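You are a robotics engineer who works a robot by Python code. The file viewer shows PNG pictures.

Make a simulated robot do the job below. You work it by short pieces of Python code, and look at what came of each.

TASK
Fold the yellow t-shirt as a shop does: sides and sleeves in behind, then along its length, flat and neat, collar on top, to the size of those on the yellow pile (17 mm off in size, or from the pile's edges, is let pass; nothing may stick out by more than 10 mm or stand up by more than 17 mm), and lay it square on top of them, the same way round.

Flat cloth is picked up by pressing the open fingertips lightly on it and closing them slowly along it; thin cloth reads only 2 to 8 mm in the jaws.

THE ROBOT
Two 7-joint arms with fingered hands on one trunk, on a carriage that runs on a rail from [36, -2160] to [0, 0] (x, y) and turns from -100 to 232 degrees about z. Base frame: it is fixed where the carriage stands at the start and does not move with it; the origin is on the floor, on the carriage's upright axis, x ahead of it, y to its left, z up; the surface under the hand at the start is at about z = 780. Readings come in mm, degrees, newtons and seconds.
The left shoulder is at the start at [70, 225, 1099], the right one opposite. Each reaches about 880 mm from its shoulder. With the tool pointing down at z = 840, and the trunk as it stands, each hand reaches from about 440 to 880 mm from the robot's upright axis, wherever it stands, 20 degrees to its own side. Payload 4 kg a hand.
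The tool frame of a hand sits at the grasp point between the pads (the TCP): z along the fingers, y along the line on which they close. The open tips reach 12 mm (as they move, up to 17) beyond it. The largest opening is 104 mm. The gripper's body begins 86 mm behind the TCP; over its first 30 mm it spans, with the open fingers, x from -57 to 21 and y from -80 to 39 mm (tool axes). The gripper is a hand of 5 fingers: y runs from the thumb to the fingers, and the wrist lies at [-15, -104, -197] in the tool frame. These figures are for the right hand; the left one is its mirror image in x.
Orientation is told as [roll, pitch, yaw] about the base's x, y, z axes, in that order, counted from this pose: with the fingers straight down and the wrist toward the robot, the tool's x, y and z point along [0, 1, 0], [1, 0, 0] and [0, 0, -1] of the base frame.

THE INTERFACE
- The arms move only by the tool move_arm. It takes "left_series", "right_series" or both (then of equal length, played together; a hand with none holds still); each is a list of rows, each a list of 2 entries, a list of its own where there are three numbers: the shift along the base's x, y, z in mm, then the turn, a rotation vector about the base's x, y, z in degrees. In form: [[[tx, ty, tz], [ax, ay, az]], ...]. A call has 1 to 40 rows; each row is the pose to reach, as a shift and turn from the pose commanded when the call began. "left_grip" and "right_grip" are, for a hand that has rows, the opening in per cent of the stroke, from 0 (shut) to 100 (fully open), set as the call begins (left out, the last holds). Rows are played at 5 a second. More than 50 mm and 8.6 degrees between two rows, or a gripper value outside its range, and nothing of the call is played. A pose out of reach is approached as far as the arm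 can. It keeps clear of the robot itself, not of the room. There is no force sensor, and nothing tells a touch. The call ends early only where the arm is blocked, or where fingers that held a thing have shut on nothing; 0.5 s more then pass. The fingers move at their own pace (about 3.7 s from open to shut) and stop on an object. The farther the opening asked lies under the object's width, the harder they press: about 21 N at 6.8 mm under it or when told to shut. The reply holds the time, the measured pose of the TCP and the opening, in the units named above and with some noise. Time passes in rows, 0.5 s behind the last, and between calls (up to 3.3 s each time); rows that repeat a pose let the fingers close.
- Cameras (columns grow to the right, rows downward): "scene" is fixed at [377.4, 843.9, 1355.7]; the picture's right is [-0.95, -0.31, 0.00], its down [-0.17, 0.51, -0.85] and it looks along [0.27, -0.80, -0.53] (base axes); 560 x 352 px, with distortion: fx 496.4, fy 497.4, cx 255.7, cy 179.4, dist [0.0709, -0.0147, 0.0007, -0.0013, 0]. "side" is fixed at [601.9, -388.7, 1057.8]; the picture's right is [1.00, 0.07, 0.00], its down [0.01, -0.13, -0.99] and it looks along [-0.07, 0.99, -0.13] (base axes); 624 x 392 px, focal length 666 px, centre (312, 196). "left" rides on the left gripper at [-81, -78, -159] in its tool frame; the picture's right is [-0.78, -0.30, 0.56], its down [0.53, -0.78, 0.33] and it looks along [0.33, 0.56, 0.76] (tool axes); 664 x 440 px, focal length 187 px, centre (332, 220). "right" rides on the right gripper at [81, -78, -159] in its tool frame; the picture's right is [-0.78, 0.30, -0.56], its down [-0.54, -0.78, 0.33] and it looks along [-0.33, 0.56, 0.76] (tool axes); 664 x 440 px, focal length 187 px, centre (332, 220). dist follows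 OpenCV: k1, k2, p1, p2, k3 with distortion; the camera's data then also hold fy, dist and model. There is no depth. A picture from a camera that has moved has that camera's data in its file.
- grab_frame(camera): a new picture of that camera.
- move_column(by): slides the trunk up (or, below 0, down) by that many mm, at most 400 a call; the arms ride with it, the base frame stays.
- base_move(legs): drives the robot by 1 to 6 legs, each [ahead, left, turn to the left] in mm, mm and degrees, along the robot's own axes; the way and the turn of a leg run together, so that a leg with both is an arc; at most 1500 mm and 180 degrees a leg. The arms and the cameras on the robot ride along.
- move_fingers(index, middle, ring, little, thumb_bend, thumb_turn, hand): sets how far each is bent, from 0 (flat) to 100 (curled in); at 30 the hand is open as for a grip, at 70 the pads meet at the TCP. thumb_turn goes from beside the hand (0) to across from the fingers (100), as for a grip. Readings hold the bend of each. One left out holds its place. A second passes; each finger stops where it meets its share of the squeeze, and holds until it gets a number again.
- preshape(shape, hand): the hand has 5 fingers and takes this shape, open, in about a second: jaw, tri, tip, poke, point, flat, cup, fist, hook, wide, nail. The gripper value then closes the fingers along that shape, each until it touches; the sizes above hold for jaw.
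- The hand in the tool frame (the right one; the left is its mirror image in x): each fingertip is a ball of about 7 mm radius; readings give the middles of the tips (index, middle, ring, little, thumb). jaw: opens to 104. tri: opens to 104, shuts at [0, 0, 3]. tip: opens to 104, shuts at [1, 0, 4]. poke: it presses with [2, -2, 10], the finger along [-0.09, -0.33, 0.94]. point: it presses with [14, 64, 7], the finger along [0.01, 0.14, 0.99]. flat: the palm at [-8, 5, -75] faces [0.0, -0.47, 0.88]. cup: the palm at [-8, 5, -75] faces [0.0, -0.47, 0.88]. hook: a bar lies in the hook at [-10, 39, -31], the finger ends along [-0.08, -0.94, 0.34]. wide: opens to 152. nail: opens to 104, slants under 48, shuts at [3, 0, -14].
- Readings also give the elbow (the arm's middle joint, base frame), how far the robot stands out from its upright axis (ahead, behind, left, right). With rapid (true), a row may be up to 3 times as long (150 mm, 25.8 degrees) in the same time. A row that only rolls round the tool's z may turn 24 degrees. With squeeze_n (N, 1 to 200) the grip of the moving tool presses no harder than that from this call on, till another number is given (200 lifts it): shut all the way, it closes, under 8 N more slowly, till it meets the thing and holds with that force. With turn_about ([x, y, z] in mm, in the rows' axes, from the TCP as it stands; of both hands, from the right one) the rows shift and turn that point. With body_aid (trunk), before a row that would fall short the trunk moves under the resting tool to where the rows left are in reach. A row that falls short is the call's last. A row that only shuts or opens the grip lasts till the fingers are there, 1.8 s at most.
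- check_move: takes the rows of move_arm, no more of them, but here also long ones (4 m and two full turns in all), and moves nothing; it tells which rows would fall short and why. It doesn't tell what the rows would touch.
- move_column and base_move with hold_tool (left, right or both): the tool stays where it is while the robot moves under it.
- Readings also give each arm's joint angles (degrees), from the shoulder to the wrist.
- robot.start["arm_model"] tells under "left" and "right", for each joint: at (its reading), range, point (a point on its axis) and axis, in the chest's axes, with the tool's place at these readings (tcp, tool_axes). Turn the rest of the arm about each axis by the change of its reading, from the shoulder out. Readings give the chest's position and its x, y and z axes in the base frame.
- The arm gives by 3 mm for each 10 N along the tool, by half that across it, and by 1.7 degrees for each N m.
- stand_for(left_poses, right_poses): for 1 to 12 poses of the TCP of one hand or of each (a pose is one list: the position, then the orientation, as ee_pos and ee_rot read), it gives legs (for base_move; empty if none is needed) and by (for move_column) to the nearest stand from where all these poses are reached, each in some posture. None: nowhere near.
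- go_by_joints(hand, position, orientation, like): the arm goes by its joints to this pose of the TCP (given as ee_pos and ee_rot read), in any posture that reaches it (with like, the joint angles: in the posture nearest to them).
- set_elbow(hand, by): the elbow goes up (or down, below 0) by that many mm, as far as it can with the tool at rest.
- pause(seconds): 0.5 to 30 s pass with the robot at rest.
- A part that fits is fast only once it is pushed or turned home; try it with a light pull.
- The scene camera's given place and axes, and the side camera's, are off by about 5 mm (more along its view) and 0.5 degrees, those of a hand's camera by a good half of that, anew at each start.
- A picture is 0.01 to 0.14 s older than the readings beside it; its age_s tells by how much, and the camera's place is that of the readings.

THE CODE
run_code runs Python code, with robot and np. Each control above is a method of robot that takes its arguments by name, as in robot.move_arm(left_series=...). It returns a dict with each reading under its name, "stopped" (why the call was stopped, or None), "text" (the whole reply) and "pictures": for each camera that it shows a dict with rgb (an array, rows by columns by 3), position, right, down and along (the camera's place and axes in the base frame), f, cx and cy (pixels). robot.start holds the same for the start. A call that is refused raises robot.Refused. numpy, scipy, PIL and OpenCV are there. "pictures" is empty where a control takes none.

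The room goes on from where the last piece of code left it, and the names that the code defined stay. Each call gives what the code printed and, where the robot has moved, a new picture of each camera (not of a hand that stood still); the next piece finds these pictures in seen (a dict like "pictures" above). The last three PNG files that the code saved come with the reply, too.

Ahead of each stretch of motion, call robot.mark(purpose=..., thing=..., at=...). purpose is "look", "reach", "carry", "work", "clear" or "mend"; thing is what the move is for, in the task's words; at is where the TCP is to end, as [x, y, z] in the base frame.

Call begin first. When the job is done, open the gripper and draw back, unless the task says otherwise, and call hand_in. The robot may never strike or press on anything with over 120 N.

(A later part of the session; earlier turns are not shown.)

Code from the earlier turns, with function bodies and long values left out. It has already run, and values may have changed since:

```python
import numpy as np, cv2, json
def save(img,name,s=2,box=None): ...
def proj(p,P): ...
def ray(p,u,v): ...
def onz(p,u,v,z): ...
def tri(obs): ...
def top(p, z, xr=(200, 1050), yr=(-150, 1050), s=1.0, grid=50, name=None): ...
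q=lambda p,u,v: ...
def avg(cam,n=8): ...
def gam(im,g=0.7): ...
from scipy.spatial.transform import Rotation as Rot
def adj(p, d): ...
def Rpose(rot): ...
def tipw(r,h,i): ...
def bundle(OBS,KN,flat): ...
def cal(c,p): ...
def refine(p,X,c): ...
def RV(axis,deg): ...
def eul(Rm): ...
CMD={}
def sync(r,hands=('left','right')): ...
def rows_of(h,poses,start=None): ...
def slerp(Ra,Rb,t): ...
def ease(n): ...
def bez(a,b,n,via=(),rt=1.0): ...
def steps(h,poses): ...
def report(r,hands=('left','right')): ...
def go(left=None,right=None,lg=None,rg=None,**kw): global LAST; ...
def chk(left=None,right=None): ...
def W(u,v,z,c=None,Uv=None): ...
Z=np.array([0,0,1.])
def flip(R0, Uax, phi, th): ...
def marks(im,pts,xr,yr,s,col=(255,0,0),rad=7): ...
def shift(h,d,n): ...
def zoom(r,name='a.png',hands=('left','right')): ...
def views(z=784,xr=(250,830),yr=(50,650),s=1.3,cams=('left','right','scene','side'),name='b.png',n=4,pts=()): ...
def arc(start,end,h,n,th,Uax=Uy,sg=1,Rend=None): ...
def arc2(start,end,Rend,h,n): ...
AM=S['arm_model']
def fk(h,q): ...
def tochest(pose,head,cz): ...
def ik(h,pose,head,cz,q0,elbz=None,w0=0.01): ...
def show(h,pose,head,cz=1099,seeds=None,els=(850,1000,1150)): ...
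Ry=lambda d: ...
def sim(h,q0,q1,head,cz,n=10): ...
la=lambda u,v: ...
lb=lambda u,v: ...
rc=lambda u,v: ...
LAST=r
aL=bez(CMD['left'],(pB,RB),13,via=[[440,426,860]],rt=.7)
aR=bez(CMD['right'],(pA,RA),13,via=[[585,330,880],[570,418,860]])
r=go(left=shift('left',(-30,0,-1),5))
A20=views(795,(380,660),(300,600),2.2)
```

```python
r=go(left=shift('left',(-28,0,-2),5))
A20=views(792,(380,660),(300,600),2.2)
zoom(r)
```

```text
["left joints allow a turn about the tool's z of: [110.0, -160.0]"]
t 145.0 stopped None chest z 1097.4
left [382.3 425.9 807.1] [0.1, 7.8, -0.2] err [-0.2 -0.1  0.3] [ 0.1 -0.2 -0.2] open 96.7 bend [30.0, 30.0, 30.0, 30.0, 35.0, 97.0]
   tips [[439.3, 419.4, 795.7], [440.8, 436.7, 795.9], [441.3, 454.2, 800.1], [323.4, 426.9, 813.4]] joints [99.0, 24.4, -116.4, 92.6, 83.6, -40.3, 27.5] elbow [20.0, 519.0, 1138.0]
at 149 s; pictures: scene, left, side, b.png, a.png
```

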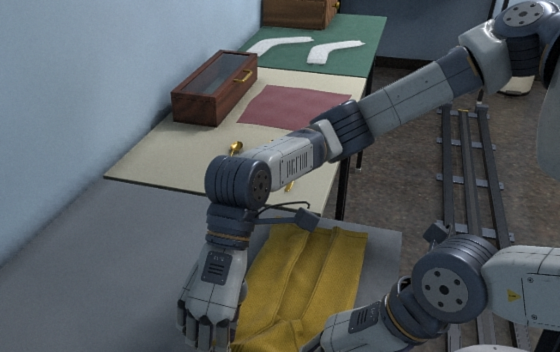

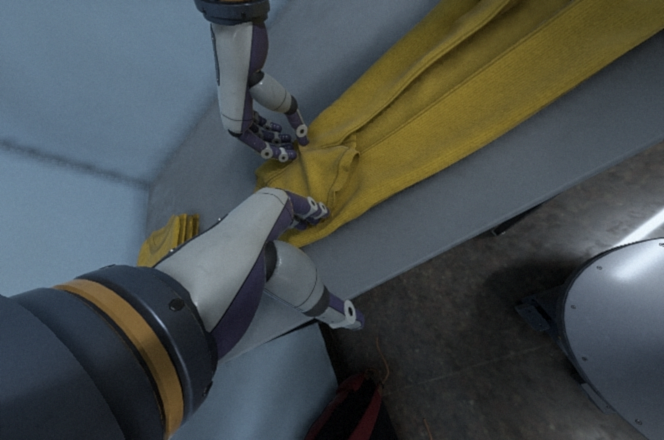

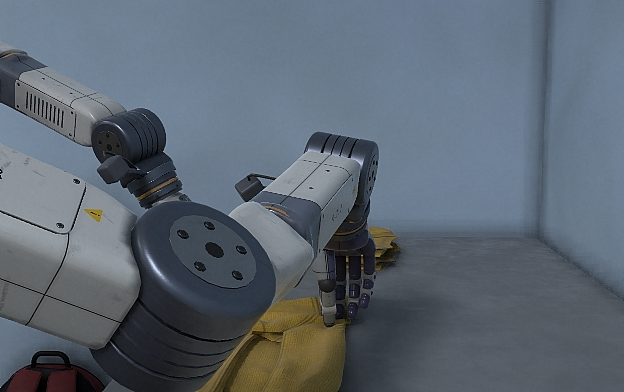

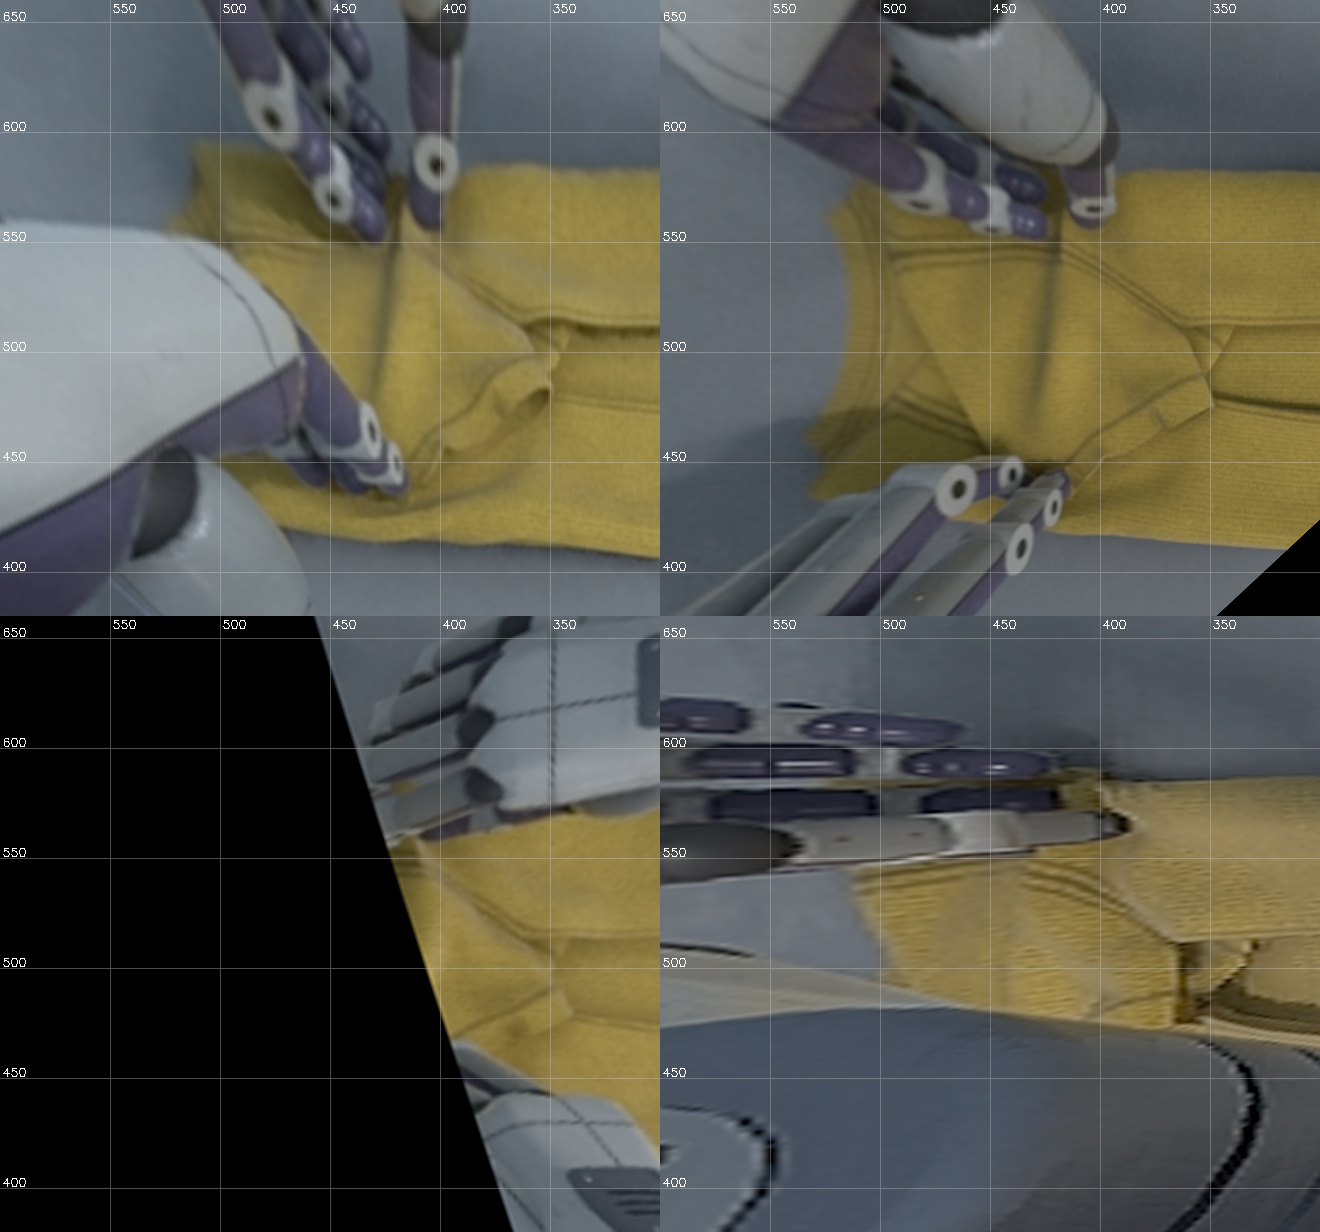

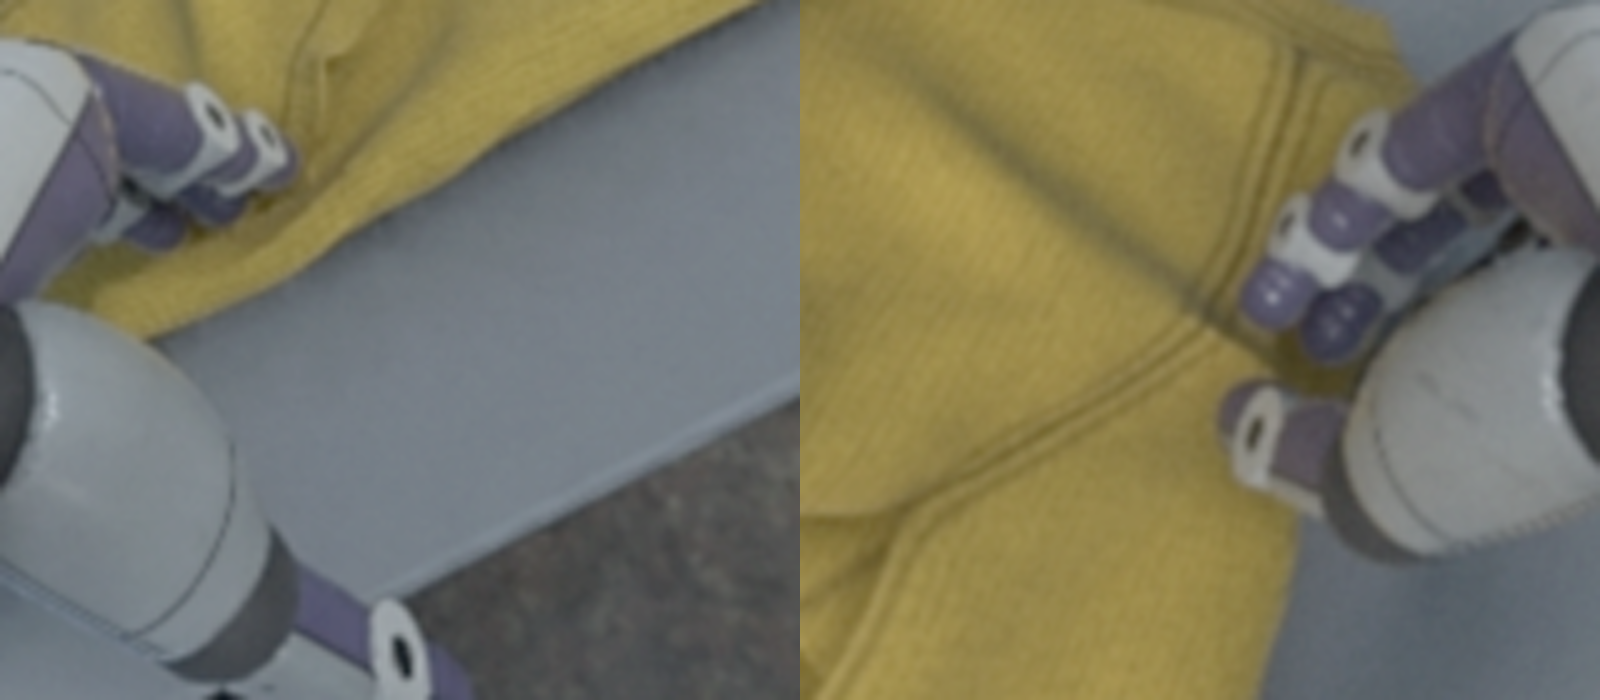

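```python
pl,Rl=CMD['left']; pr,Rr=CMD['right']
L=shift('left',(-10,0,-0.5),3)
L2=bez(L[-1],(np.array([402,500,850.]),Rl),7,via=[L[-1][0]+Z*35])
Rr1=[CMD['right']]*3
Rr2=bez(CMD['right'],(np.array([572,480,845.]),Rr),7,via=[pr+Z*35])
chk(L+L2,Rr1+Rr2)
```

```text
every row is in reach
left fingertips at the last pose, as now bent (base frame): [[459.0, 494.0, 839.0], [460.0, 511.0, 838.0], [461.0, 528.0, 842.0], [461.0, 543.0, 861.0], [343.0, 500.0, 857.0]]
right fingertips at the last pose, as now bent (base frame): [[566.0, 492.0, 841.0], [583.0, 493.0, 841.0], [600.0, 488.0, 845.0], [615.0, 490.0, 857.0], [571.0, 467.0, 843.0]]
at 151 s; pictures: scene, side
```

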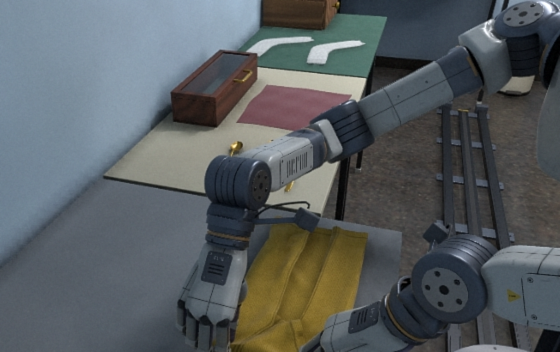

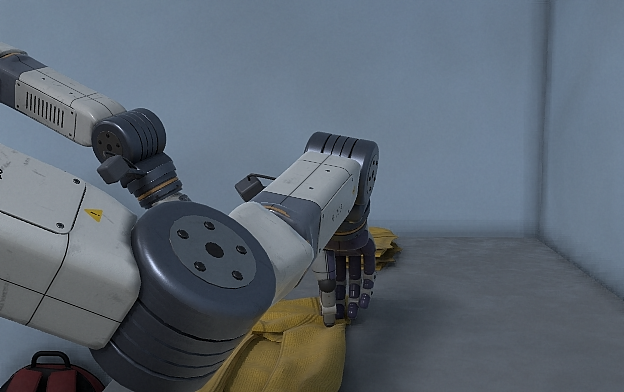

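```python
r=go(L+L2,Rr1+Rr2)
A21=views(792,(380,660),(300,600),2.2)
save(gam(A21['side']['rgb'],.8),'a.png',3,(160,200,440,392))
```

```text
["left joints allow a turn about the tool's z of: [70.0, -140.0]", "right joints allow a turn about the tool's z of: [100.0, -20.0]"]
t 155.9 stopped None chest z 1097.4
left [401.9 499.8 850. ] [0.1, 8.0, -0.3] err [-0.1 -0.2  0. ] [ 0.1 -0.  -0.3] open 96.8 bend [30.0, 30.0, 30.0, 30.0, 35.0, 97.0]
   tips [[458.8, 493.2, 838.5], [459.3, 510.6, 837.6], [460.9, 528.0, 842.8], [343.0, 500.9, 856.5]] joints [99.3, 25.2, -111.7, 78.7, 99.0, -45.7, 6.0] elbow [16.0, 520.0, 1141.0]
right [571.6 480.1 844.9] [0.2, -0.1, 89.9] err [-0.4  0.1 -0.1] [ 0.1  0.2 -0.1] open 20.9 bend [62.0, 62.0, 62.0, 62.0, 62.0, 100.0]
   tips [[565.2, 498.7, 840.9], [582.4, 497.8, 841.1], [599.8, 498.5, 844.7], [571.2, 460.2, 841.4]] joints [68.6, 11.6, -47.3, 50.0, 61.0, -67.1, -19.9] elbow [471.0, 81.0, 987.0]
at 158 s; pictures: scene, right, left, side, b.png, a.png
```

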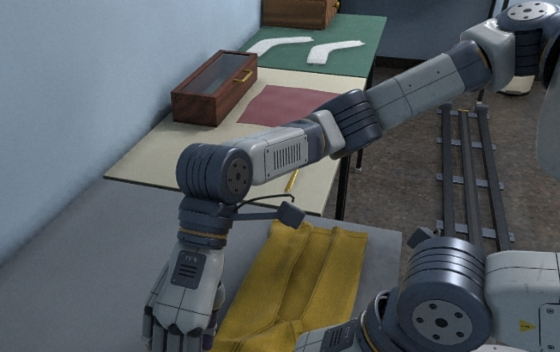

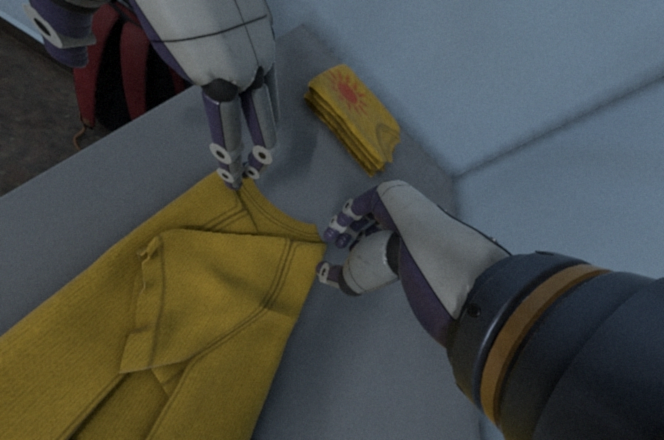

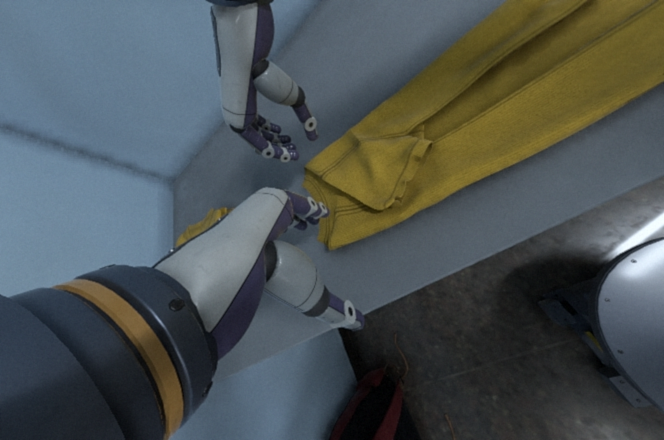

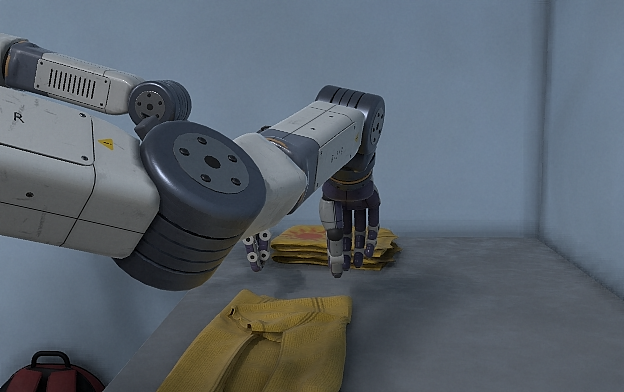

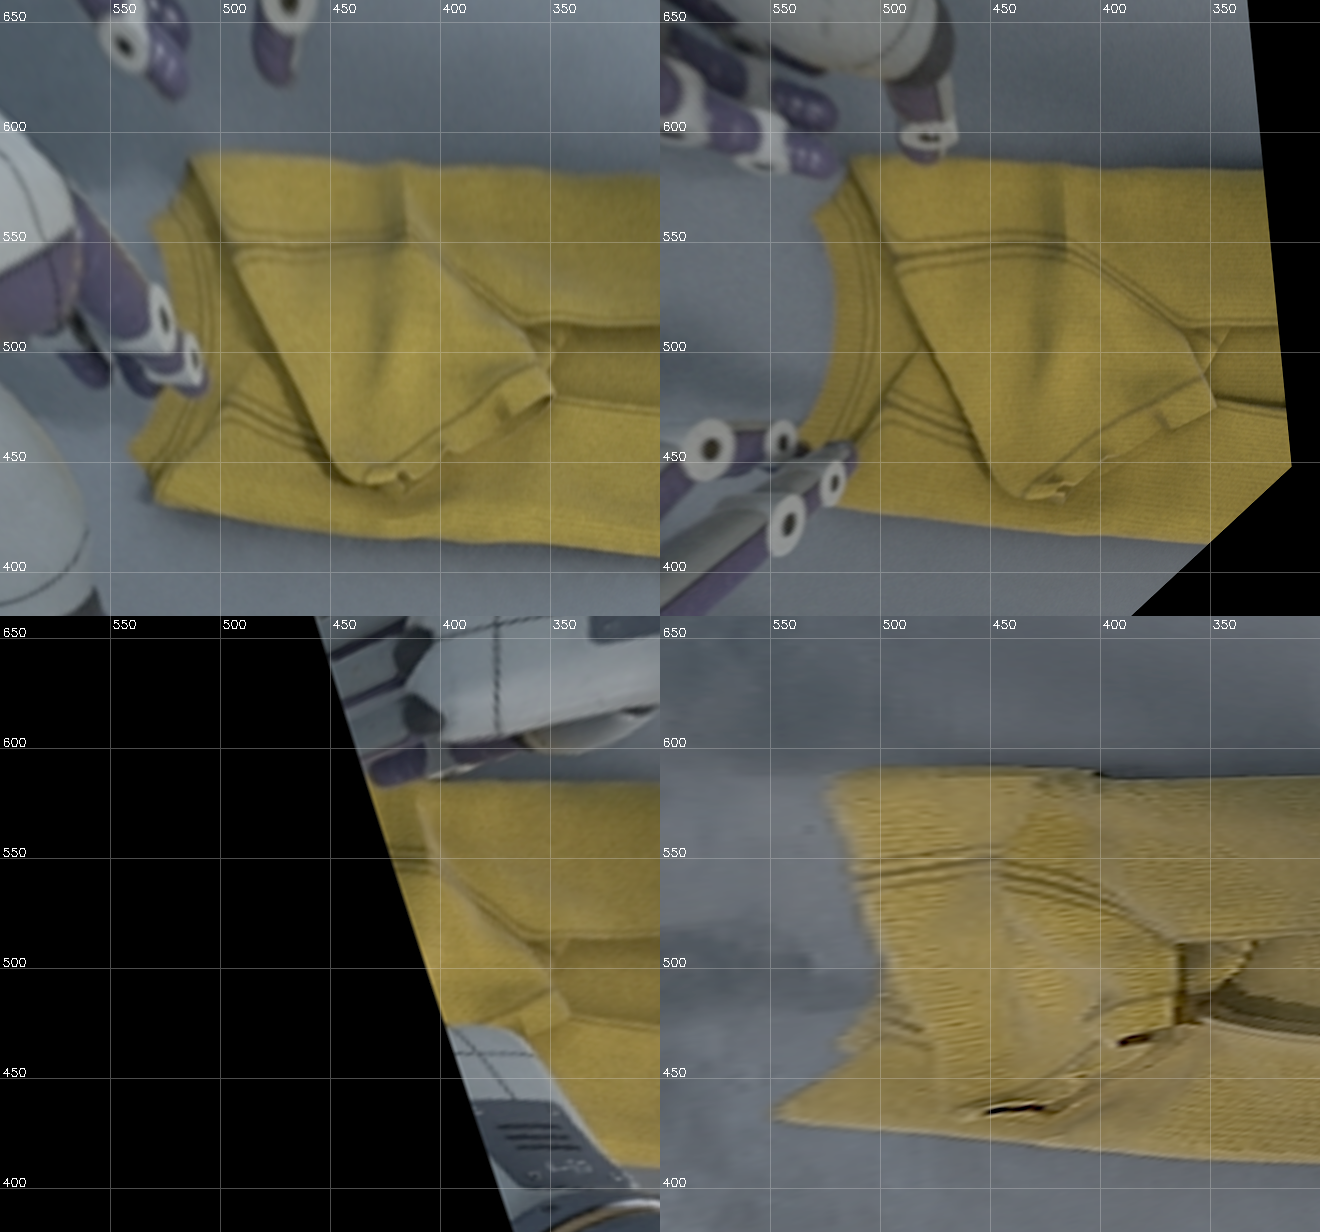

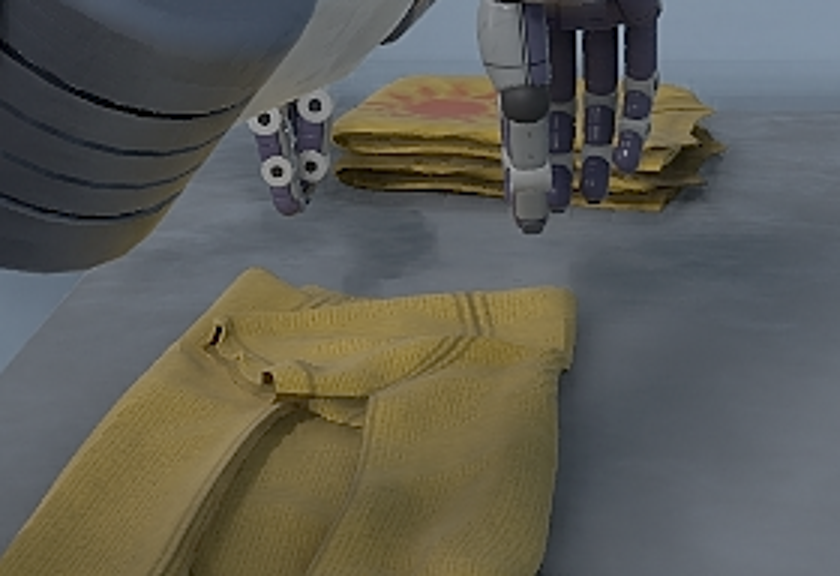

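```python
robot.mark(purpose='work',thing='shoulder end of the yellow t-shirt (smooth it to width)',at=[379,503,804])
pl,Rl=CMD['left']; pr,Rr=CMD['right']
L=bez(CMD['left'],(np.array([390,502,804.0]),Rl),6,via=[np.array([390,502,830.])])
Rg=bez(CMD['right'],(np.array([572,476,794.8]),Rr),6)
L=L+[L[-1]]; Rg=Rg+[Rg[-1]]
L2=bez(L[-1],(L[-1][0]+np.array([-11,1,0]),Rl),3)
r=go(L+L2,Rg+[Rg[-1]]*3)
A22=views(790,(380,660),(300,600),2.2)
```

```text
["left joints allow a turn about the tool's z of: [80.0, -150.0]", "right joints allow a turn about the tool's z of: [100.0, -20.0]"]
t 161.1 stopped None chest z 1098.4
left [379.3 502.6 804.7] [0.2, 7.8, -0.2] err [ 0.3 -0.4  0.7] [ 0.2 -0.2 -0.2] open 97.4 bend [30.0, 29.0, 30.0, 30.0, 35.0, 97.0]
   tips [[436.3, 496.1, 793.3], [438.2, 513.5, 791.9], [438.3, 530.9, 797.7], [320.4, 503.6, 811.0]] joints [96.2, 28.0, -114.6, 82.0, 94.7, -40.5, 7.9] elbow [2.0, 528.0, 1124.0]
right [572.  475.7 795.5] [0.1, -0.2, 89.9] err [ 0.  -0.3  0.7] [ 0.2  0.1 -0.1] open 21.5 bend [62.0, 62.0, 62.0, 62.0, 62.0, 100.0]
   tips [[565.6, 494.3, 791.5], [582.8, 493.4, 791.7], [600.2, 494.1, 795.4], [571.6, 455.8, 791.9]] joints [64.3, 11.3, -47.3, 48.3, 60.2, -62.5, -22.5] elbow [464.0, 76.0, 965.0]
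at 164 s; pictures: scene, right, left, side, b.png
```

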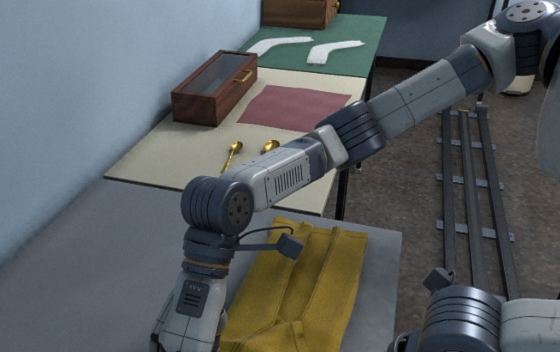

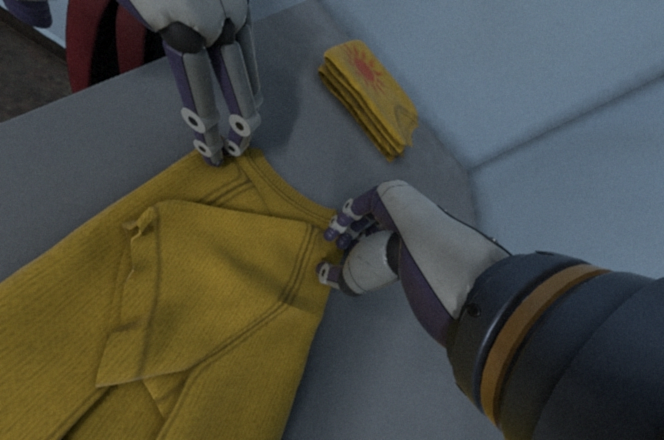

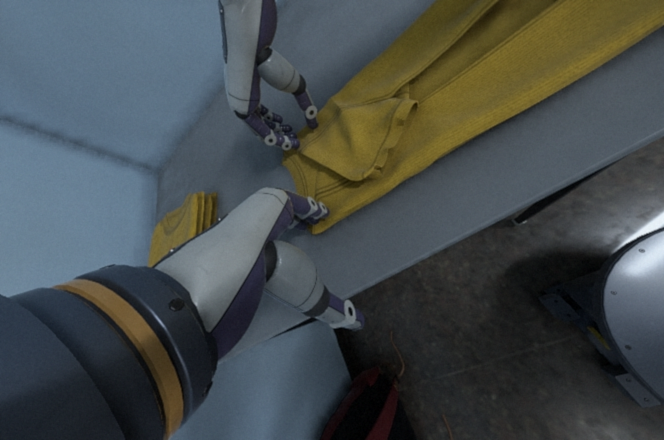

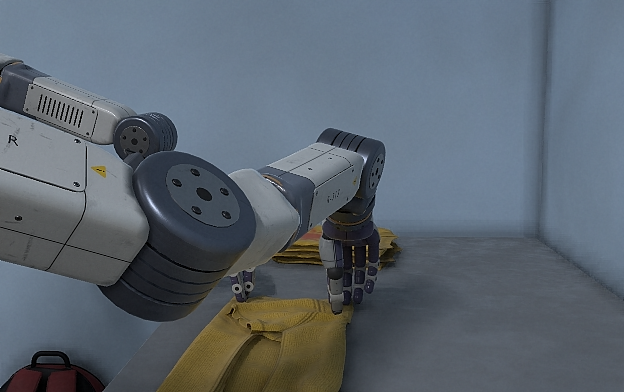

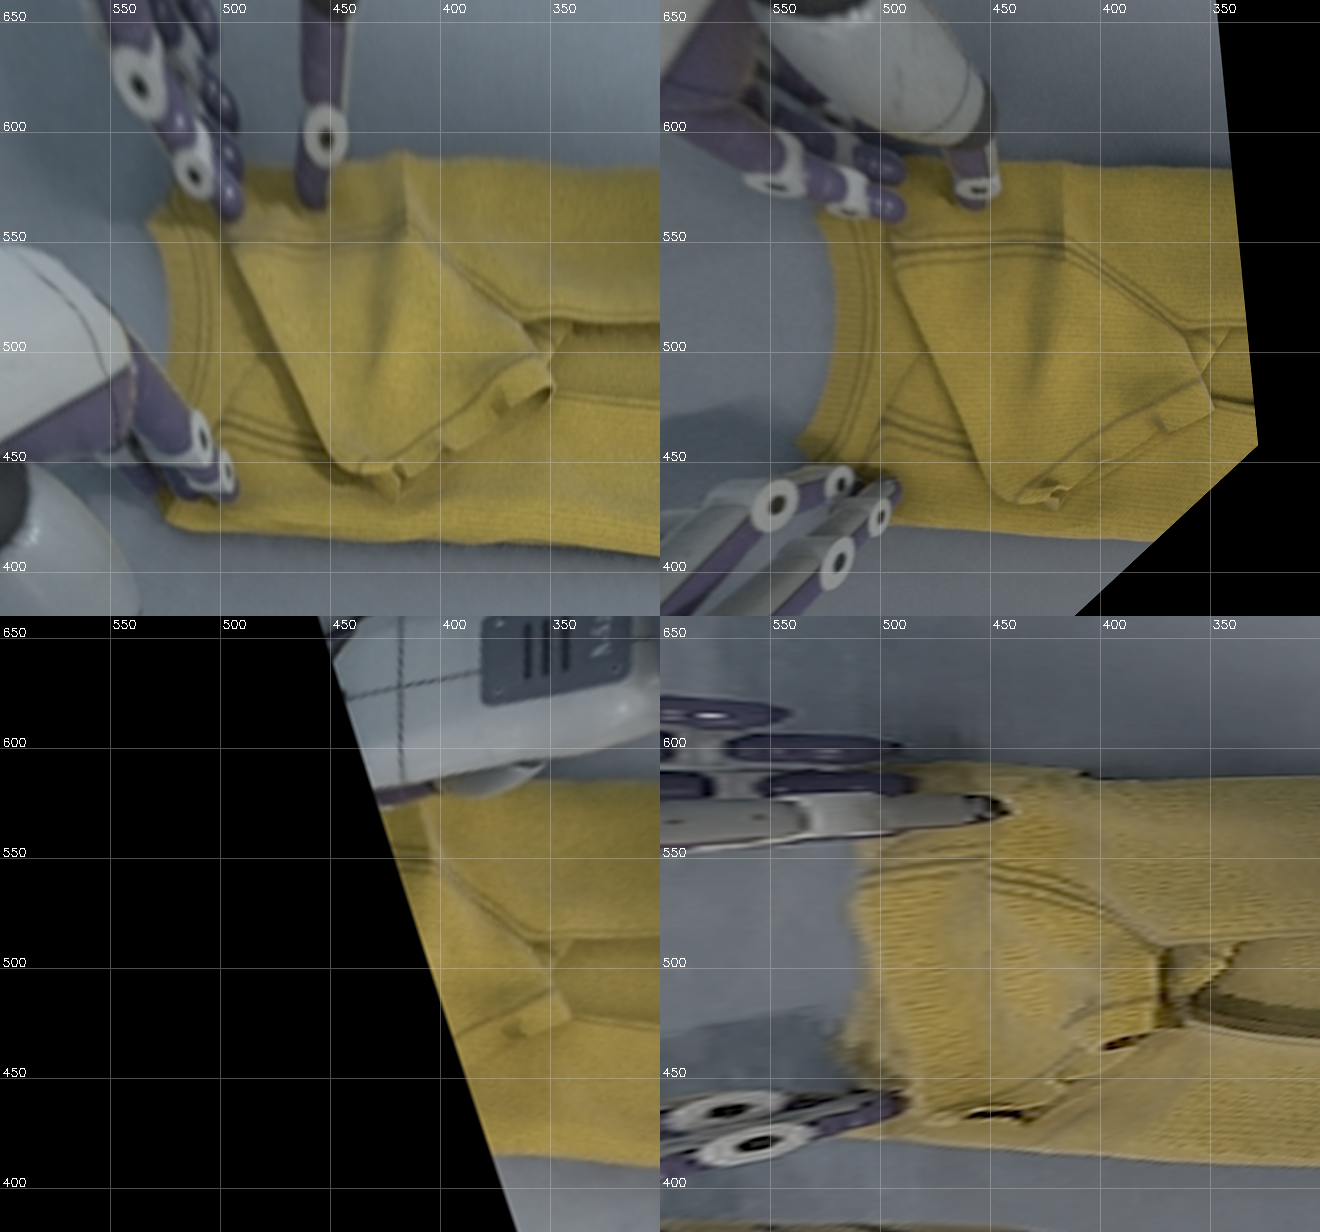

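```python
print(AM['left']['range'],AM['right']['range'])
print(LAST['text'])
def track(h,poses,head,cz=1098,q0=None,elbz=None,verbose=True):
    q=np.array(LAST[h+'_joint angles'] if q0 is None else q0,float); rg=np.array(AM[h]['range']); out=[]
    for i,ps in enumerate(poses):
        hd=head[i] if hasattr(head,'__len__') else head
        q,e,el=ik(h,ps,hd,cz,q,elbz); m=np.minimum(q-rg[:,0],rg[:,1]-q)
        out.append((q,e,el))
        if verbose: print(i,np.round(ps[0]).astype(int),'hd',round(hd),q.round().astype(int),'err',round(e,1),'marg',int(m.min()),int(m.argmin()),'el',el.round().astype(int))
    return out
X=np.array([1.,0,0]); Y=np.array([0,1.,0])
def hempath(h,x0,yaw,t0,t1,ye,y0=120):
    R0=Rpose([0,0,yaw]); 
    R0=Rot.from_rotvec(R0[:,1]*np.radians(t0)).as_matrix()@R0
    yf=ye-215
    P=[(x0,y0,793),(x0,y0-20,830),(x0,yf-160,906),(x0,yf-80,975),(x0,yf,995),(x0,yf+110,965),(x0,yf+185,885),(x0,ye,825)]
    T=[0,0,0,.1,.35,.65,.9,1]
    return [(np.array(p,float),RV(X,-t1*t)@R0) for p,t in zip(P,T)]
for h,x0,t0,t1 in(('left',436,-25,80),('right',554,-5,75)):
    ps=hempath(h,x0,30,t0,t1,380); print(h,ps[0][1][:,2].round(2),ps[-1][1][:,2].round(2))
    pre=bez(CMD[h],ps[0],5)
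    o=track(h,pre,45.6,verbose=False)
    track(h,ps,[45.6]*4+[55]*4,q0=o[-1][0])
```

```text
[[-66.0, 170.0], [-23.0, 147.0], [-147.0, 147.0], [2.0, 144.0], [-164.0, 164.0], [-115.0, 115.0], [-172.0, 172.0]] [[-66.0, 170.0], [-23.0, 147.0], [-147.0, 147.0], [2.0, 144.0], [-164.0, 164.0], [-115.0, 115.0], [-172.0, 172.0]]
clock: 161.1
left_ee_pos: [379.3, 502.6, 804.7]
left_ee_rot: [0.2, 7.8, -0.2]
left_opening: 97.4
left_shape: jaw
left_bend: [30.0, 29.0, 30.0, 30.0, 35.0, 97.0]
left_fingertips: [[-6.3, 58.0, 3.5], [11.1, 60.0, 4.7], [28.5, 59.3, -1.0], [42.4, 57.1, -19.1], [0.8, -59.2, 1.8]]
left_joint angles: [96.2, 28.0, -114.6, 82.0, 94.7, -40.5, 7.9]
left_elbow: [2.0, 528.0, 1124.0]
right_ee_pos: [572.0, 475.7, 795.5]
right_ee_rot: [0.1, -0.2, 89.9]
right_opening: 21.5
right_shape: jaw
right_bend: [62.0, 62.0, 62.0, 62.0, 62.0, 100.0]
right_fingertips: [[6.4, 18.6, 4.1], [-10.8, 17.7, 3.8], [-28.2, 18.4, 0.1], [-43.1, 20.9, -11.7], [0.4, -19.9, 3.5]]
right_joint angles: [64.3, 11.3, -47.3, 48.3, 60.2, -62.5, -22.5]
right_elbow: [464.0, 76.0, 965.0]
left joints allow a turn about the tool's z of: [80.0, -150.0]
right joints allow a turn about the tool's z of: [100.0, -20.0]
trunk travel left (down, up): [-593.0, 347.0]
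robot x, y, heading: [0.1, 1.9, 45.6]
stands out: [810.0, 1760.0, 450.0, 1780.0]
chest position: [-0.1, -0.3, 1098.4]
chest axes: [[0.7001, 0.714, 0.0003], [-0.714, 0.7001, 0.0001], [-0.0002, -0.0003, 1.0]]
left [ 0.21 -0.37 -0.91] [ 0.21 -0.96  0.2 ]
0 [436 120 793] hd 46 [  74   -1 -101  105   30  -68  111] err 0.0 marg 22 1 el [ 133  424 1003]
1 [436 100 830] hd 46 [ 77  -3 -97 107  34 -72 112] err 0.0 marg 19 1 el [ 147  415 1020]
2 [436   5 906] hd 46 [ 82 -19 -89 103  41 -84 115] err 0.0 marg 4 1 el [ 199  341 1055]
3 [436  85 975] hd 46 [ 84  -4 -78 109  51 -80 107] err 0.0 marg 18 1 el [ 155  417 1065]
4 [436 165 995] hd 55 [ 74   1 -69 101  65 -64  90] err 0.0 marg 23 1 el [  56  448 1011]
5 [436 275 965] hd 55 [ 58   8 -55  87  88 -60  64] err 0.0 marg 30 1 el [ -1 444 928]
6 [436 350 885] hd 55 [ 48   4 -43  62 105 -68  40] err 0.0 marg 26 1 el [  0 406 881]
7 [436 380 825] hd 55 [ 49  -2 -38  38 111 -75  25] err 0.0 marg 20 1 el [ 30 389 887]
right [ 0.04 -0.08 -1.  ] [ 0.04 -0.98 -0.18]
0 [554 120 793] hd 46 [ 20  57 -30 128  27 -90  58] err 0.0 marg 16 3 el [ 467 -243  922]
1 [554 100 830] hd 46 [ 20  62 -25 132  33 -92  58] err 0.0 marg 12 3 el [ 474 -260  947]
2 [554   5 906] hd 46 [  -3   57   22  141   46 -104   39] err 0.0 marg 3 3 el [ 422 -302  916]
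3 [554  85 975] hd 46 [  57   63  -34  130   56 -115   55] err 0.0 marg 0 5 el [ 525 -213 1022]
4 [554 165 995] hd 55 [ 108   61  -94  117   72 -115   63] err 0.0 marg 0 5 el [ 560  -95 1153]
5 [554 275 965] hd 55 [ 108   30 -112   83   78 -115   53] err 0.0 marg 0 5 el [ 517   79 1184]
6 [554 350 885] hd 55 [  91    3 -120   37   73 -115   29] err 0.0 marg 0 5 el [ 420  207 1092]
7 [554 380 825] hd 55 [  77  -12 -119    7   62 -107   14] err 22.0 marg 4 3 el [ 338  239 1016]
at 164 s; pictures: none, as the robot has not moved
```

```python
def feas(h,pose,hd,cz,q0):
    q,e,el=ik(h,pose,hd,cz,np.array(q0,float)); rg=np.array(AM[h]['range']); m=np.minimum(q-rg[:,0],rg[:,1]-q)
    return q,e,m,el
for hd in (45.6,55,65):
  for ye in (340,380,420):
    s=''
    for yaw in (15,30,45):
        best=0;bq=None
        for t in range(20,90,5):
            pose=(np.array([554,ye,820.]),RV(X,-t)@Rpose([0,0,yaw]))
            q,e,m,el=feas('right',pose,hd,1098,[85,15,-100,50,70,-100,30])
            if e<0.5 and q[3]>18: best=t;bq=q.round().astype(int)
        s+=f' yaw{yaw}:{best} {bq}'
    print(hd,ye,s)
```

```text
45.6 340  yaw15:55 [  83   -8 -109   29   59 -108   48] yaw30:60 [  82   -8 -108   25   62 -105   31] yaw45:60 [  84   -5 -104   28   67 -103   20]
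45.6 380  yaw15:45 [  83  -12 -107   22   60 -100   50] yaw30:45 [  85   -4 -103   34   64  -98   41] yaw45:50 [  84   -7 -101   24   68  -95   21]
45.6 420  yaw15:30 [  85   -6 -102   32   60  -93   61] yaw30:35 [  85   -6 -101   30   64  -90   44] yaw45:40 [ 85  -9 -99  20  69 -87  23]
55 340  yaw15:70 [  81   -1 -117   28   62 -115   41] yaw30:75 [  79   -2 -112   21   61 -113   24] yaw45:75 [  80    0 -108   23   66 -111   13]
55 380  yaw15:55 [  83    1 -109   31   60 -109   50] yaw30:60 [  83    0 -107   27   64 -106   33] yaw45:60 [  84    4 -103   31   68 -104   22]
55 420  yaw15:45 [  83   -3 -107   24   61 -102   51] yaw30:50 [  83   -3 -105   19   64  -99   34] yaw45:50 [  85    2 -101   26   68  -96   24]
65 340  yaw15:80 [  86    9 -141   39   85 -115   45] yaw30:85 [  84   10 -134   35   83 -115   28] yaw45:85 [  83   14 -123   35   81 -115   17]
65 380  yaw15:70 [  82    9 -121   31   68 -115   44] yaw30:75 [  80    9 -111   26   63 -114   26] yaw45:75 [  81   11 -107   27   68 -112   16]
65 420  yaw15:60 [  81    4 -110   19   60 -109   42] yaw30:60 [  83   11 -106   30   65 -107   35] yaw45:60 [  84   15 -103   34   69 -104   24]
at 164 s; pictures: none, as the robot has not moved
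```

```python
for hd in (55,65,72):
  for ye in (340,380,420):
    s=''
    for yaw in (100,115):
        best=0;bq=None
        for t in range(20,95,5):
            pose=(np.array([552,ye,820.]),RV(X,-t)@Rpose([0,0,yaw]))
            q,e,m,el=feas('right',pose,hd,1098,[75,10,-70,45,70,-90,-20])
            if e<0.5 and q[3]>18: best=t;bq=q.round().astype(int)
        s+=f' yaw{yaw}:{best} {bq}'
    print(hd,ye,s)
for h,x0,yaw,t1 in(('left',436,55,65),('right',552,115,65)):
    ps=hempath(h,x0,yaw,0,t1,370,y0=138)
    pre=bez(CMD[h],ps[0],5)
    o=track(h,pre,45.6,verbose=False)
    track(h,ps,[45.6]*4+[65]*4,q0=o[-1][0])
```

```text
55 340  yaw100:60 [  78   12  -74   29   70 -110  -27] yaw115:55 [  78   11  -70   22   74 -110  -43]
55 380  yaw100:50 [  79   11  -71   26   71 -103  -28] yaw115:40 [  77   17  -66   33   78 -101  -40]
55 420  yaw100:40 [ 80  10 -68  24  72 -95 -30] yaw115:30 [ 77  16 -63  32  79 -93 -42]
65 340  yaw100:75 [  80   19  -97   24   88 -115  -28] yaw115:65 [  78   26  -82   31   87 -115  -36]
65 380  yaw100:60 [  77   24  -72   33   72 -111  -24] yaw115:55 [  77   23  -68   28   76 -111  -39]
65 420  yaw100:50 [  78   22  -70   31   72 -103  -25] yaw115:45 [  78   21  -66   25   77 -104  -42]
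72 340  yaw100:85 [  83   23 -132   22  117 -115  -30] yaw115:75 [  82   31 -110   29  108 -115  -36]
72 380  yaw100:70 [  77   29  -81   29   78 -115  -25] yaw115:65 [  77   29  -80   24   85 -115  -39]
72 420  yaw100:60 [  78   26  -72   25   71 -109  -27] yaw115:50 [  75   33  -66   33   79 -108  -37]
0 [436 138 793] hd 46 [  83  -21 -104   86   52  -97  119] err 0.0 marg 2 1 el [ 203  331 1056]
1 [436 118 830] hd 46 [  85  -23  -99   86   53 -101  118] err 0.0 marg 0 1 el [ 209  319 1067]
2 [436  -5 906] hd 46 [ 93 -23 -90  95  62 -93 124] err 66.9 marg 0 1 el [ 209  319 1115]
3 [436  75 975] hd 46 [112 -23 -90  86  81 -93 119] err 6.6 marg 0 1 el [ 194  304 1213]
4 [436 155 995] hd 65 [114 -23 -90  80  94 -71 100] err 12.2 marg 0 1 el [  80  347 1224]
5 [436 265 965] hd 65 [ 98 -13 -88  67 102 -70  78] err 0.0 marg 9 1 el [  51  409 1145]
6 [436 340 885] hd 65 [ 83 -13 -85  46 109 -73  55] err 0.0 marg 10 1 el [  48  414 1058]
7 [436 370 825] hd 65 [ 76 -21 -82  20 112 -78  36] err 0.0 marg 1 1 el [  82  371 1027]
0 [552 138 793] hd 46 [ 29  63 -31 103  93 -70 -47] err 0.0 marg 41 3 el [ 489 -246  962]
1 [552 118 830] hd 46 [ 29  68 -28 106  98 -72 -46] err 0.0 marg 37 3 el [ 490 -265  986]
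2 [552  -5 906] hd 46 [ -1  61  26 113 101 -99 -48] err 0.0 marg 15 5 el [ 436 -308  941]
3 [552  75 975] hd 46 [  40   53   -3  107   95 -113  -31] err 0.0 marg 1 5 el [ 507 -194  955]
4 [552 155 995] hd 65 [  32   73    1  105  101 -115  -20] err 0.0 marg 0 5 el [ 558 -107 1026]
5 [552 265 965] hd 65 [  82   58  -66   81   98 -115  -18] err 0.0 marg 0 5 el [ 568   27 1080]
6 [552 340 885] hd 65 [  85   35  -85   47   95 -115  -28] err 0.0 marg 0 5 el [ 517  155 1073]
7 [552 370 825] hd 65 [  81   13  -89    7   87 -113  -48] err 5.7 marg 1 5 el [ 425  245 1044]
at 164 s; pictures: none, as the robot has not moved
```

```python
for h1 in (22,30):
  for h,x0,yaw,t1 in(('left',436,52,58),('right',552,112,58)):
    ps=hempath(h,x0,yaw,0,t1,370,y0=138)
    Rz=RV(Z,h1-45.6); st=(Rz@(CMD[h][0]+Z*60),Rz@CMD[h][1])
    pre=bez(st,ps[0],6)
    o=track(h,pre,h1,verbose=False)
    print(h,h1)
    ps=ps[:5]+ps[4:]
    track(h,ps,[h1]*5+[62]*4,q0=o[-1][0])
```

```text
left 22
0 [436 138 793] hd 22 [  94    2 -112  106   62  -95  138] err 0.0 marg 20 5 el [ 299  355 1112]
1 [436 118 830] hd 22 [  97    0 -108  106   66  -98  137] err 0.0 marg 16 5 el [ 302  343 1131]
2 [436  -5 906] hd 22 [ 101  -18  -97   91   76 -107  136] err 0.0 marg 4 1 el [ 316  235 1158]
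3 [436  75 975] hd 22 [ 106   -1  -89  103   79 -107  131] err 0.0 marg 8 5 el [ 293  336 1190]
4 [436 155 995] hd 22 [102  21 -83 112  80 -98 124] err 0.0 marg 17 5 el [ 237  448 1166]
5 [436 155 995] hd 62 [114 -23 -90  79  92 -75  99] err 1.0 marg 0 1 el [  98  342 1224]
6 [436 265 965] hd 62 [ 99  -9 -89  73  97 -69  80] err 0.0 marg 13 1 el [  54  422 1151]
7 [436 340 885] hd 62 [ 84  -6 -86  57 104 -68  59] err 0.0 marg 17 1 el [  40  437 1064]
8 [436 370 825] hd 62 [ 77  -9 -85  42 107 -69  45] err 0.0 marg 13 1 el [  51  419 1023]
right 22
0 [552 138 793] hd 22 [ 52  26 -47  83  81 -82 -50] err 0.0 marg 33 5 el [ 435 -215  916]
1 [552 118 830] hd 22 [ 54  29 -45  87  83 -85 -48] err 0.0 marg 29 5 el [ 441 -231  930]
2 [552  -5 906] hd 22 [ 53  46 -35  98  96 -94 -48] err 0.0 marg 21 5 el [ 428 -324  964]
3 [552  75 975] hd 22 [  69   32  -42   89   92 -102  -37] err 0.0 marg 13 5 el [ 474 -231 1007]
4 [552 155 995] hd 22 [  82   14  -53   68   86 -109  -34] err 0.0 marg 5 5 el [ 482 -118 1063]
5 [552 155 995] hd 62 [ 74  84 -52 106 109 -98 -22] err 0.0 marg 17 5 el [ 553 -157 1096]
6 [552 265 965] hd 62 [  82   56  -64   82   96 -111  -16] err 0.0 marg 3 5 el [ 567   11 1078]
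7 [552 340 885] hd 62 [  81   34  -74   52   88 -113  -25] err 0.0 marg 1 5 el [ 521  131 1059]
8 [552 370 825] hd 62 [  80   17  -79   20   82 -110  -40] err 0.0 marg 5 5 el [ 454  209 1045]
left 30
0 [436 138 793] hd 30 [  93   -7 -111  100   61  -92  133] err 0.0 marg 16 1 el [ 268  347 1111]
1 [436 118 830] hd 30 [  96   -9 -107  100   65  -96  132] err 0.0 marg 14 1 el [ 270  335 1129]
2 [436  -5 906] hd 30 [  92  -23  -90   88   63 -111  128] err 10.3 marg 0 1 el [ 288  251 1109]
3 [436  75 975] hd 30 [  96  -10  -81   97   68 -114  123] err 0.0 marg 1 5 el [ 272  328 1138]
4 [436 155 995] hd 30 [  91    9  -72  105   71 -106  116] err 0.0 marg 9 5 el [ 224  429 1111]
5 [436 155 995] hd 62 [114 -23 -90  79  92 -75  99] err 1.0 marg 0 1 el [  98  342 1223]
6 [436 265 965] hd 62 [ 99  -9 -89  73  97 -69  80] err 0.0 marg 13 1 el [  54  422 1151]
7 [436 340 885] hd 62 [ 84  -6 -86  57 104 -68  59] err 0.0 marg 17 1 el [  40  437 1064]
8 [436 370 825] hd 62 [ 77  -9 -84  42 107 -69  45] err 0.0 marg 13 1 el [  51  419 1023]
right 30
0 [552 138 793] hd 30 [ 46  38 -42  91  83 -80 -47] err 0.0 marg 35 5 el [ 454 -227  918]
1 [552 118 830] hd 30 [ 48  41 -40  95  86 -83 -44] err 0.0 marg 32 5 el [ 459 -242  932]
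2 [552  -5 906] hd 30 [ 44  60 -29 104 101 -89 -47] err 0.0 marg 26 5 el [ 437 -341  982]
3 [552  75 975] hd 30 [  65   44  -38   97   96 -101  -33] err 0.0 marg 14 5 el [ 491 -238 1004]
4 [552 155 995] hd 30 [  79   26  -50   78   88 -110  -28] err 0.0 marg 4 5 el [ 508 -121 1049]
5 [552 155 995] hd 62 [ 71  84 -49 106 109 -98 -22] err 0.0 marg 17 5 el [ 553 -156 1094]
6 [552 265 965] hd 62 [  80   55  -61   82   95 -113  -16] err 0.0 marg 2 5 el [ 566   13 1072]
7 [552 340 885] hd 62 [  80   34  -72   52   86 -114  -25] err 0.0 marg 0 5 el [ 520  131 1055]
8 [552 370 825] hd 62 [  80   16  -77   20   80 -110  -40] err 0.0 marg 4 5 el [ 454  209 1044]
at 164 s; pictures: none, as the robot has not moved
```

```python
robot.mark(purpose='reach',thing='hem corners of the yellow t-shirt',at=[436,138,793])
H1=20.0; Rz=RV(Z,45.6-H1)
TL=(Rz@np.array([434,142,862.]),Rz@Rpose([0,0,52])); TR=(Rz@np.array([554,146,862.]),Rz@Rpose([0,0,112]))
L1=shift('left',(0,0,22),2); R1=shift('right',(0,0,22),2)
L2=bez(L1[-1],TL,16,via=[L1[-1][0]+Z*50]); R2=bez(R1[-1],TR,16,via=[R1[-1][0]+Z*50])
c=chk(L1+L2,R1+R2)
print(steps('left',L1+L2),steps('right',R1+R2))
```

```text
every row is in reach
left fingertips at the last pose, as now bent (base frame): [[348.0, 371.0, 859.0], [332.0, 376.0, 858.0], [316.0, 380.0, 862.0], [300.0, 380.0, 881.0], [317.0, 258.0, 861.0]]
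right fingertips at the last pose, as now bent (base frame): [[419.0, 379.0, 858.0], [430.0, 390.0, 858.0], [442.0, 404.0, 862.0], [450.0, 417.0, 874.0], [450.0, 358.0, 859.0]]
(np.float64(20.4), np.float64(6.1)) (np.float64(18.1), np.float64(3.7))
at 164 s; pictures: scene, side
```

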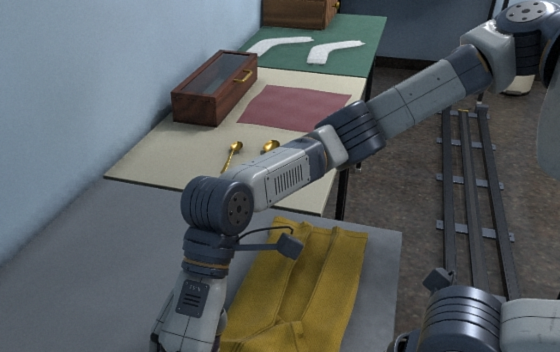

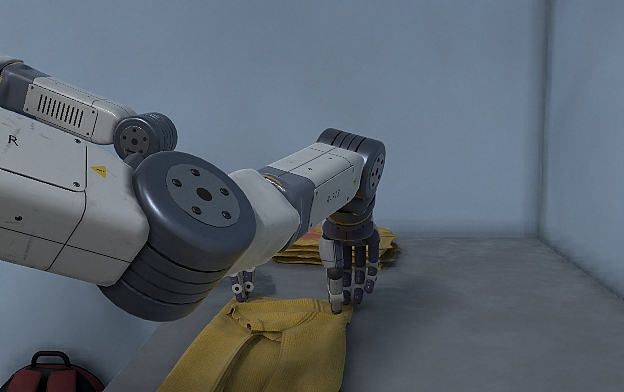

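```python
r=go(L1,R1)
r=go(L2,R2,lg=34,rg=34)
r=robot.base_move(legs=[[0,0,H1-45.6]]); LAST=r; sync(r); print(r['robot x, y, heading']); report(r)
A23=views(786,(350,680),(50,580),1.5)
```

```text
["left joints allow a turn about the tool's z of: [80.0, -150.0]", "right joints allow a turn about the tool's z of: [100.0, -20.0]"]
t 166.8 stopped None chest z 1098.4
left [378.8 502.8 825.9] [0.2, 8.0, -0.2] err [-0.2 -0.2 -0.1] [ 0.2 -0.  -0.2] open 97.2 bend [30.0, 30.0, 30.0, 30.0, 35.0, 97.0]
   tips [[435.7, 496.3, 814.3], [436.0, 515.1, 814.5], [437.8, 531.1, 818.7], [319.9, 503.8, 832.4]] joints [97.9, 28.7, -113.3, 82.9, 95.6, -42.9, 7.8] elbow [-3.0, 528.1, 1133.0]
right [572.  475.7 816.5] [0.1, -0.2, 89.8] err [ 0.  -0.3 -0.3] [ 0.2  0.1 -0.2] open 20.0 bend [62.0, 62.0, 62.0, 62.0, 63.0, 100.0]
   tips [[565.7, 494.3, 812.5], [582.9, 493.4, 812.7], [600.3, 494.0, 816.4], [571.5, 455.8, 812.9]] joints [65.7, 11.8, -46.9, 50.0, 60.1, -64.8, -21.1] elbow [467.0, 76.0, 972.0]
["left joints allow a turn about the tool's z of: [90.0, -50.0]", "right joints allow a turn about the tool's z of: [210.0, -120.0]"]
t 170.7 stopped None chest z 1097.4
left [330.2 315.7 862.4] [-0.1, -0.1, 77.6] err [0.2 0.1 0.4] [ 0.1 -0.1 -0. ] open 35.9 bend [57.0, 56.0, 56.0, 57.0, 56.0, 100.0]
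   tips [[341.0, 338.9, 858.1], [324.5, 342.7, 858.2], [308.4, 347.0, 861.6], [324.5, 291.1, 860.3]] joints [109.0, 3.7, -113.5, 111.2, 74.9, -90.3, 139.3] elbow [113.0, 441.9, 1201.0]
right [436.3 370.8 861.7] [0.0, -0.2, 137.4] err [-0.2 -0.2 -0.3] [ 0.1  0.1 -0.2] open 32.5 bend [56.0, 56.0, 57.0, 56.0, 58.0, 100.0]
   tips [[413.7, 382.7, 857.6], [425.3, 395.6, 857.8], [436.7, 408.0, 861.8], [455.2, 353.6, 858.5]] joints [58.7, 21.9, -44.9, 82.0, 81.9, -88.2, -45.8] elbow [488.0, 14.0, 943.0]
[1.1, -1.1, 20.0]
t 172.5 stopped None chest z 1097.4
left [434.2 141.7 862.4] [-0.1, -0.1, 51.8] err [0. 0. 0.] [0. 0. 0.] open 35.9 bend [57.0, 56.0, 56.0, 57.0, 56.0, 100.0]
   tips [[454.1, 157.9, 858.1], [440.8, 168.5, 858.2], [428.2, 179.4, 861.6], [418.3, 122.0, 860.3]] joints [109.0, 3.7, -113.5, 111.3, 74.9, -90.3, 139.2] elbow [294.0, 349.0, 1201.0]
right [553.9 145.2 861.9] [0.0, -0.2, 111.7] err [0. 0. 0.] [0. 0. 0.] open 32.5 bend [56.0, 56.0, 57.0, 56.0, 58.0, 100.0]
   tips [[538.7, 165.8, 857.8], [554.7, 172.3, 858.0], [570.4, 178.6, 862.0], [563.5, 121.5, 858.7]] joints [58.7, 21.8, -44.9, 82.0, 81.9, -88.2, -45.7] elbow [446.0, -199.0, 943.0]
at 173 s; pictures: scene, right, left, side, b.png
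```

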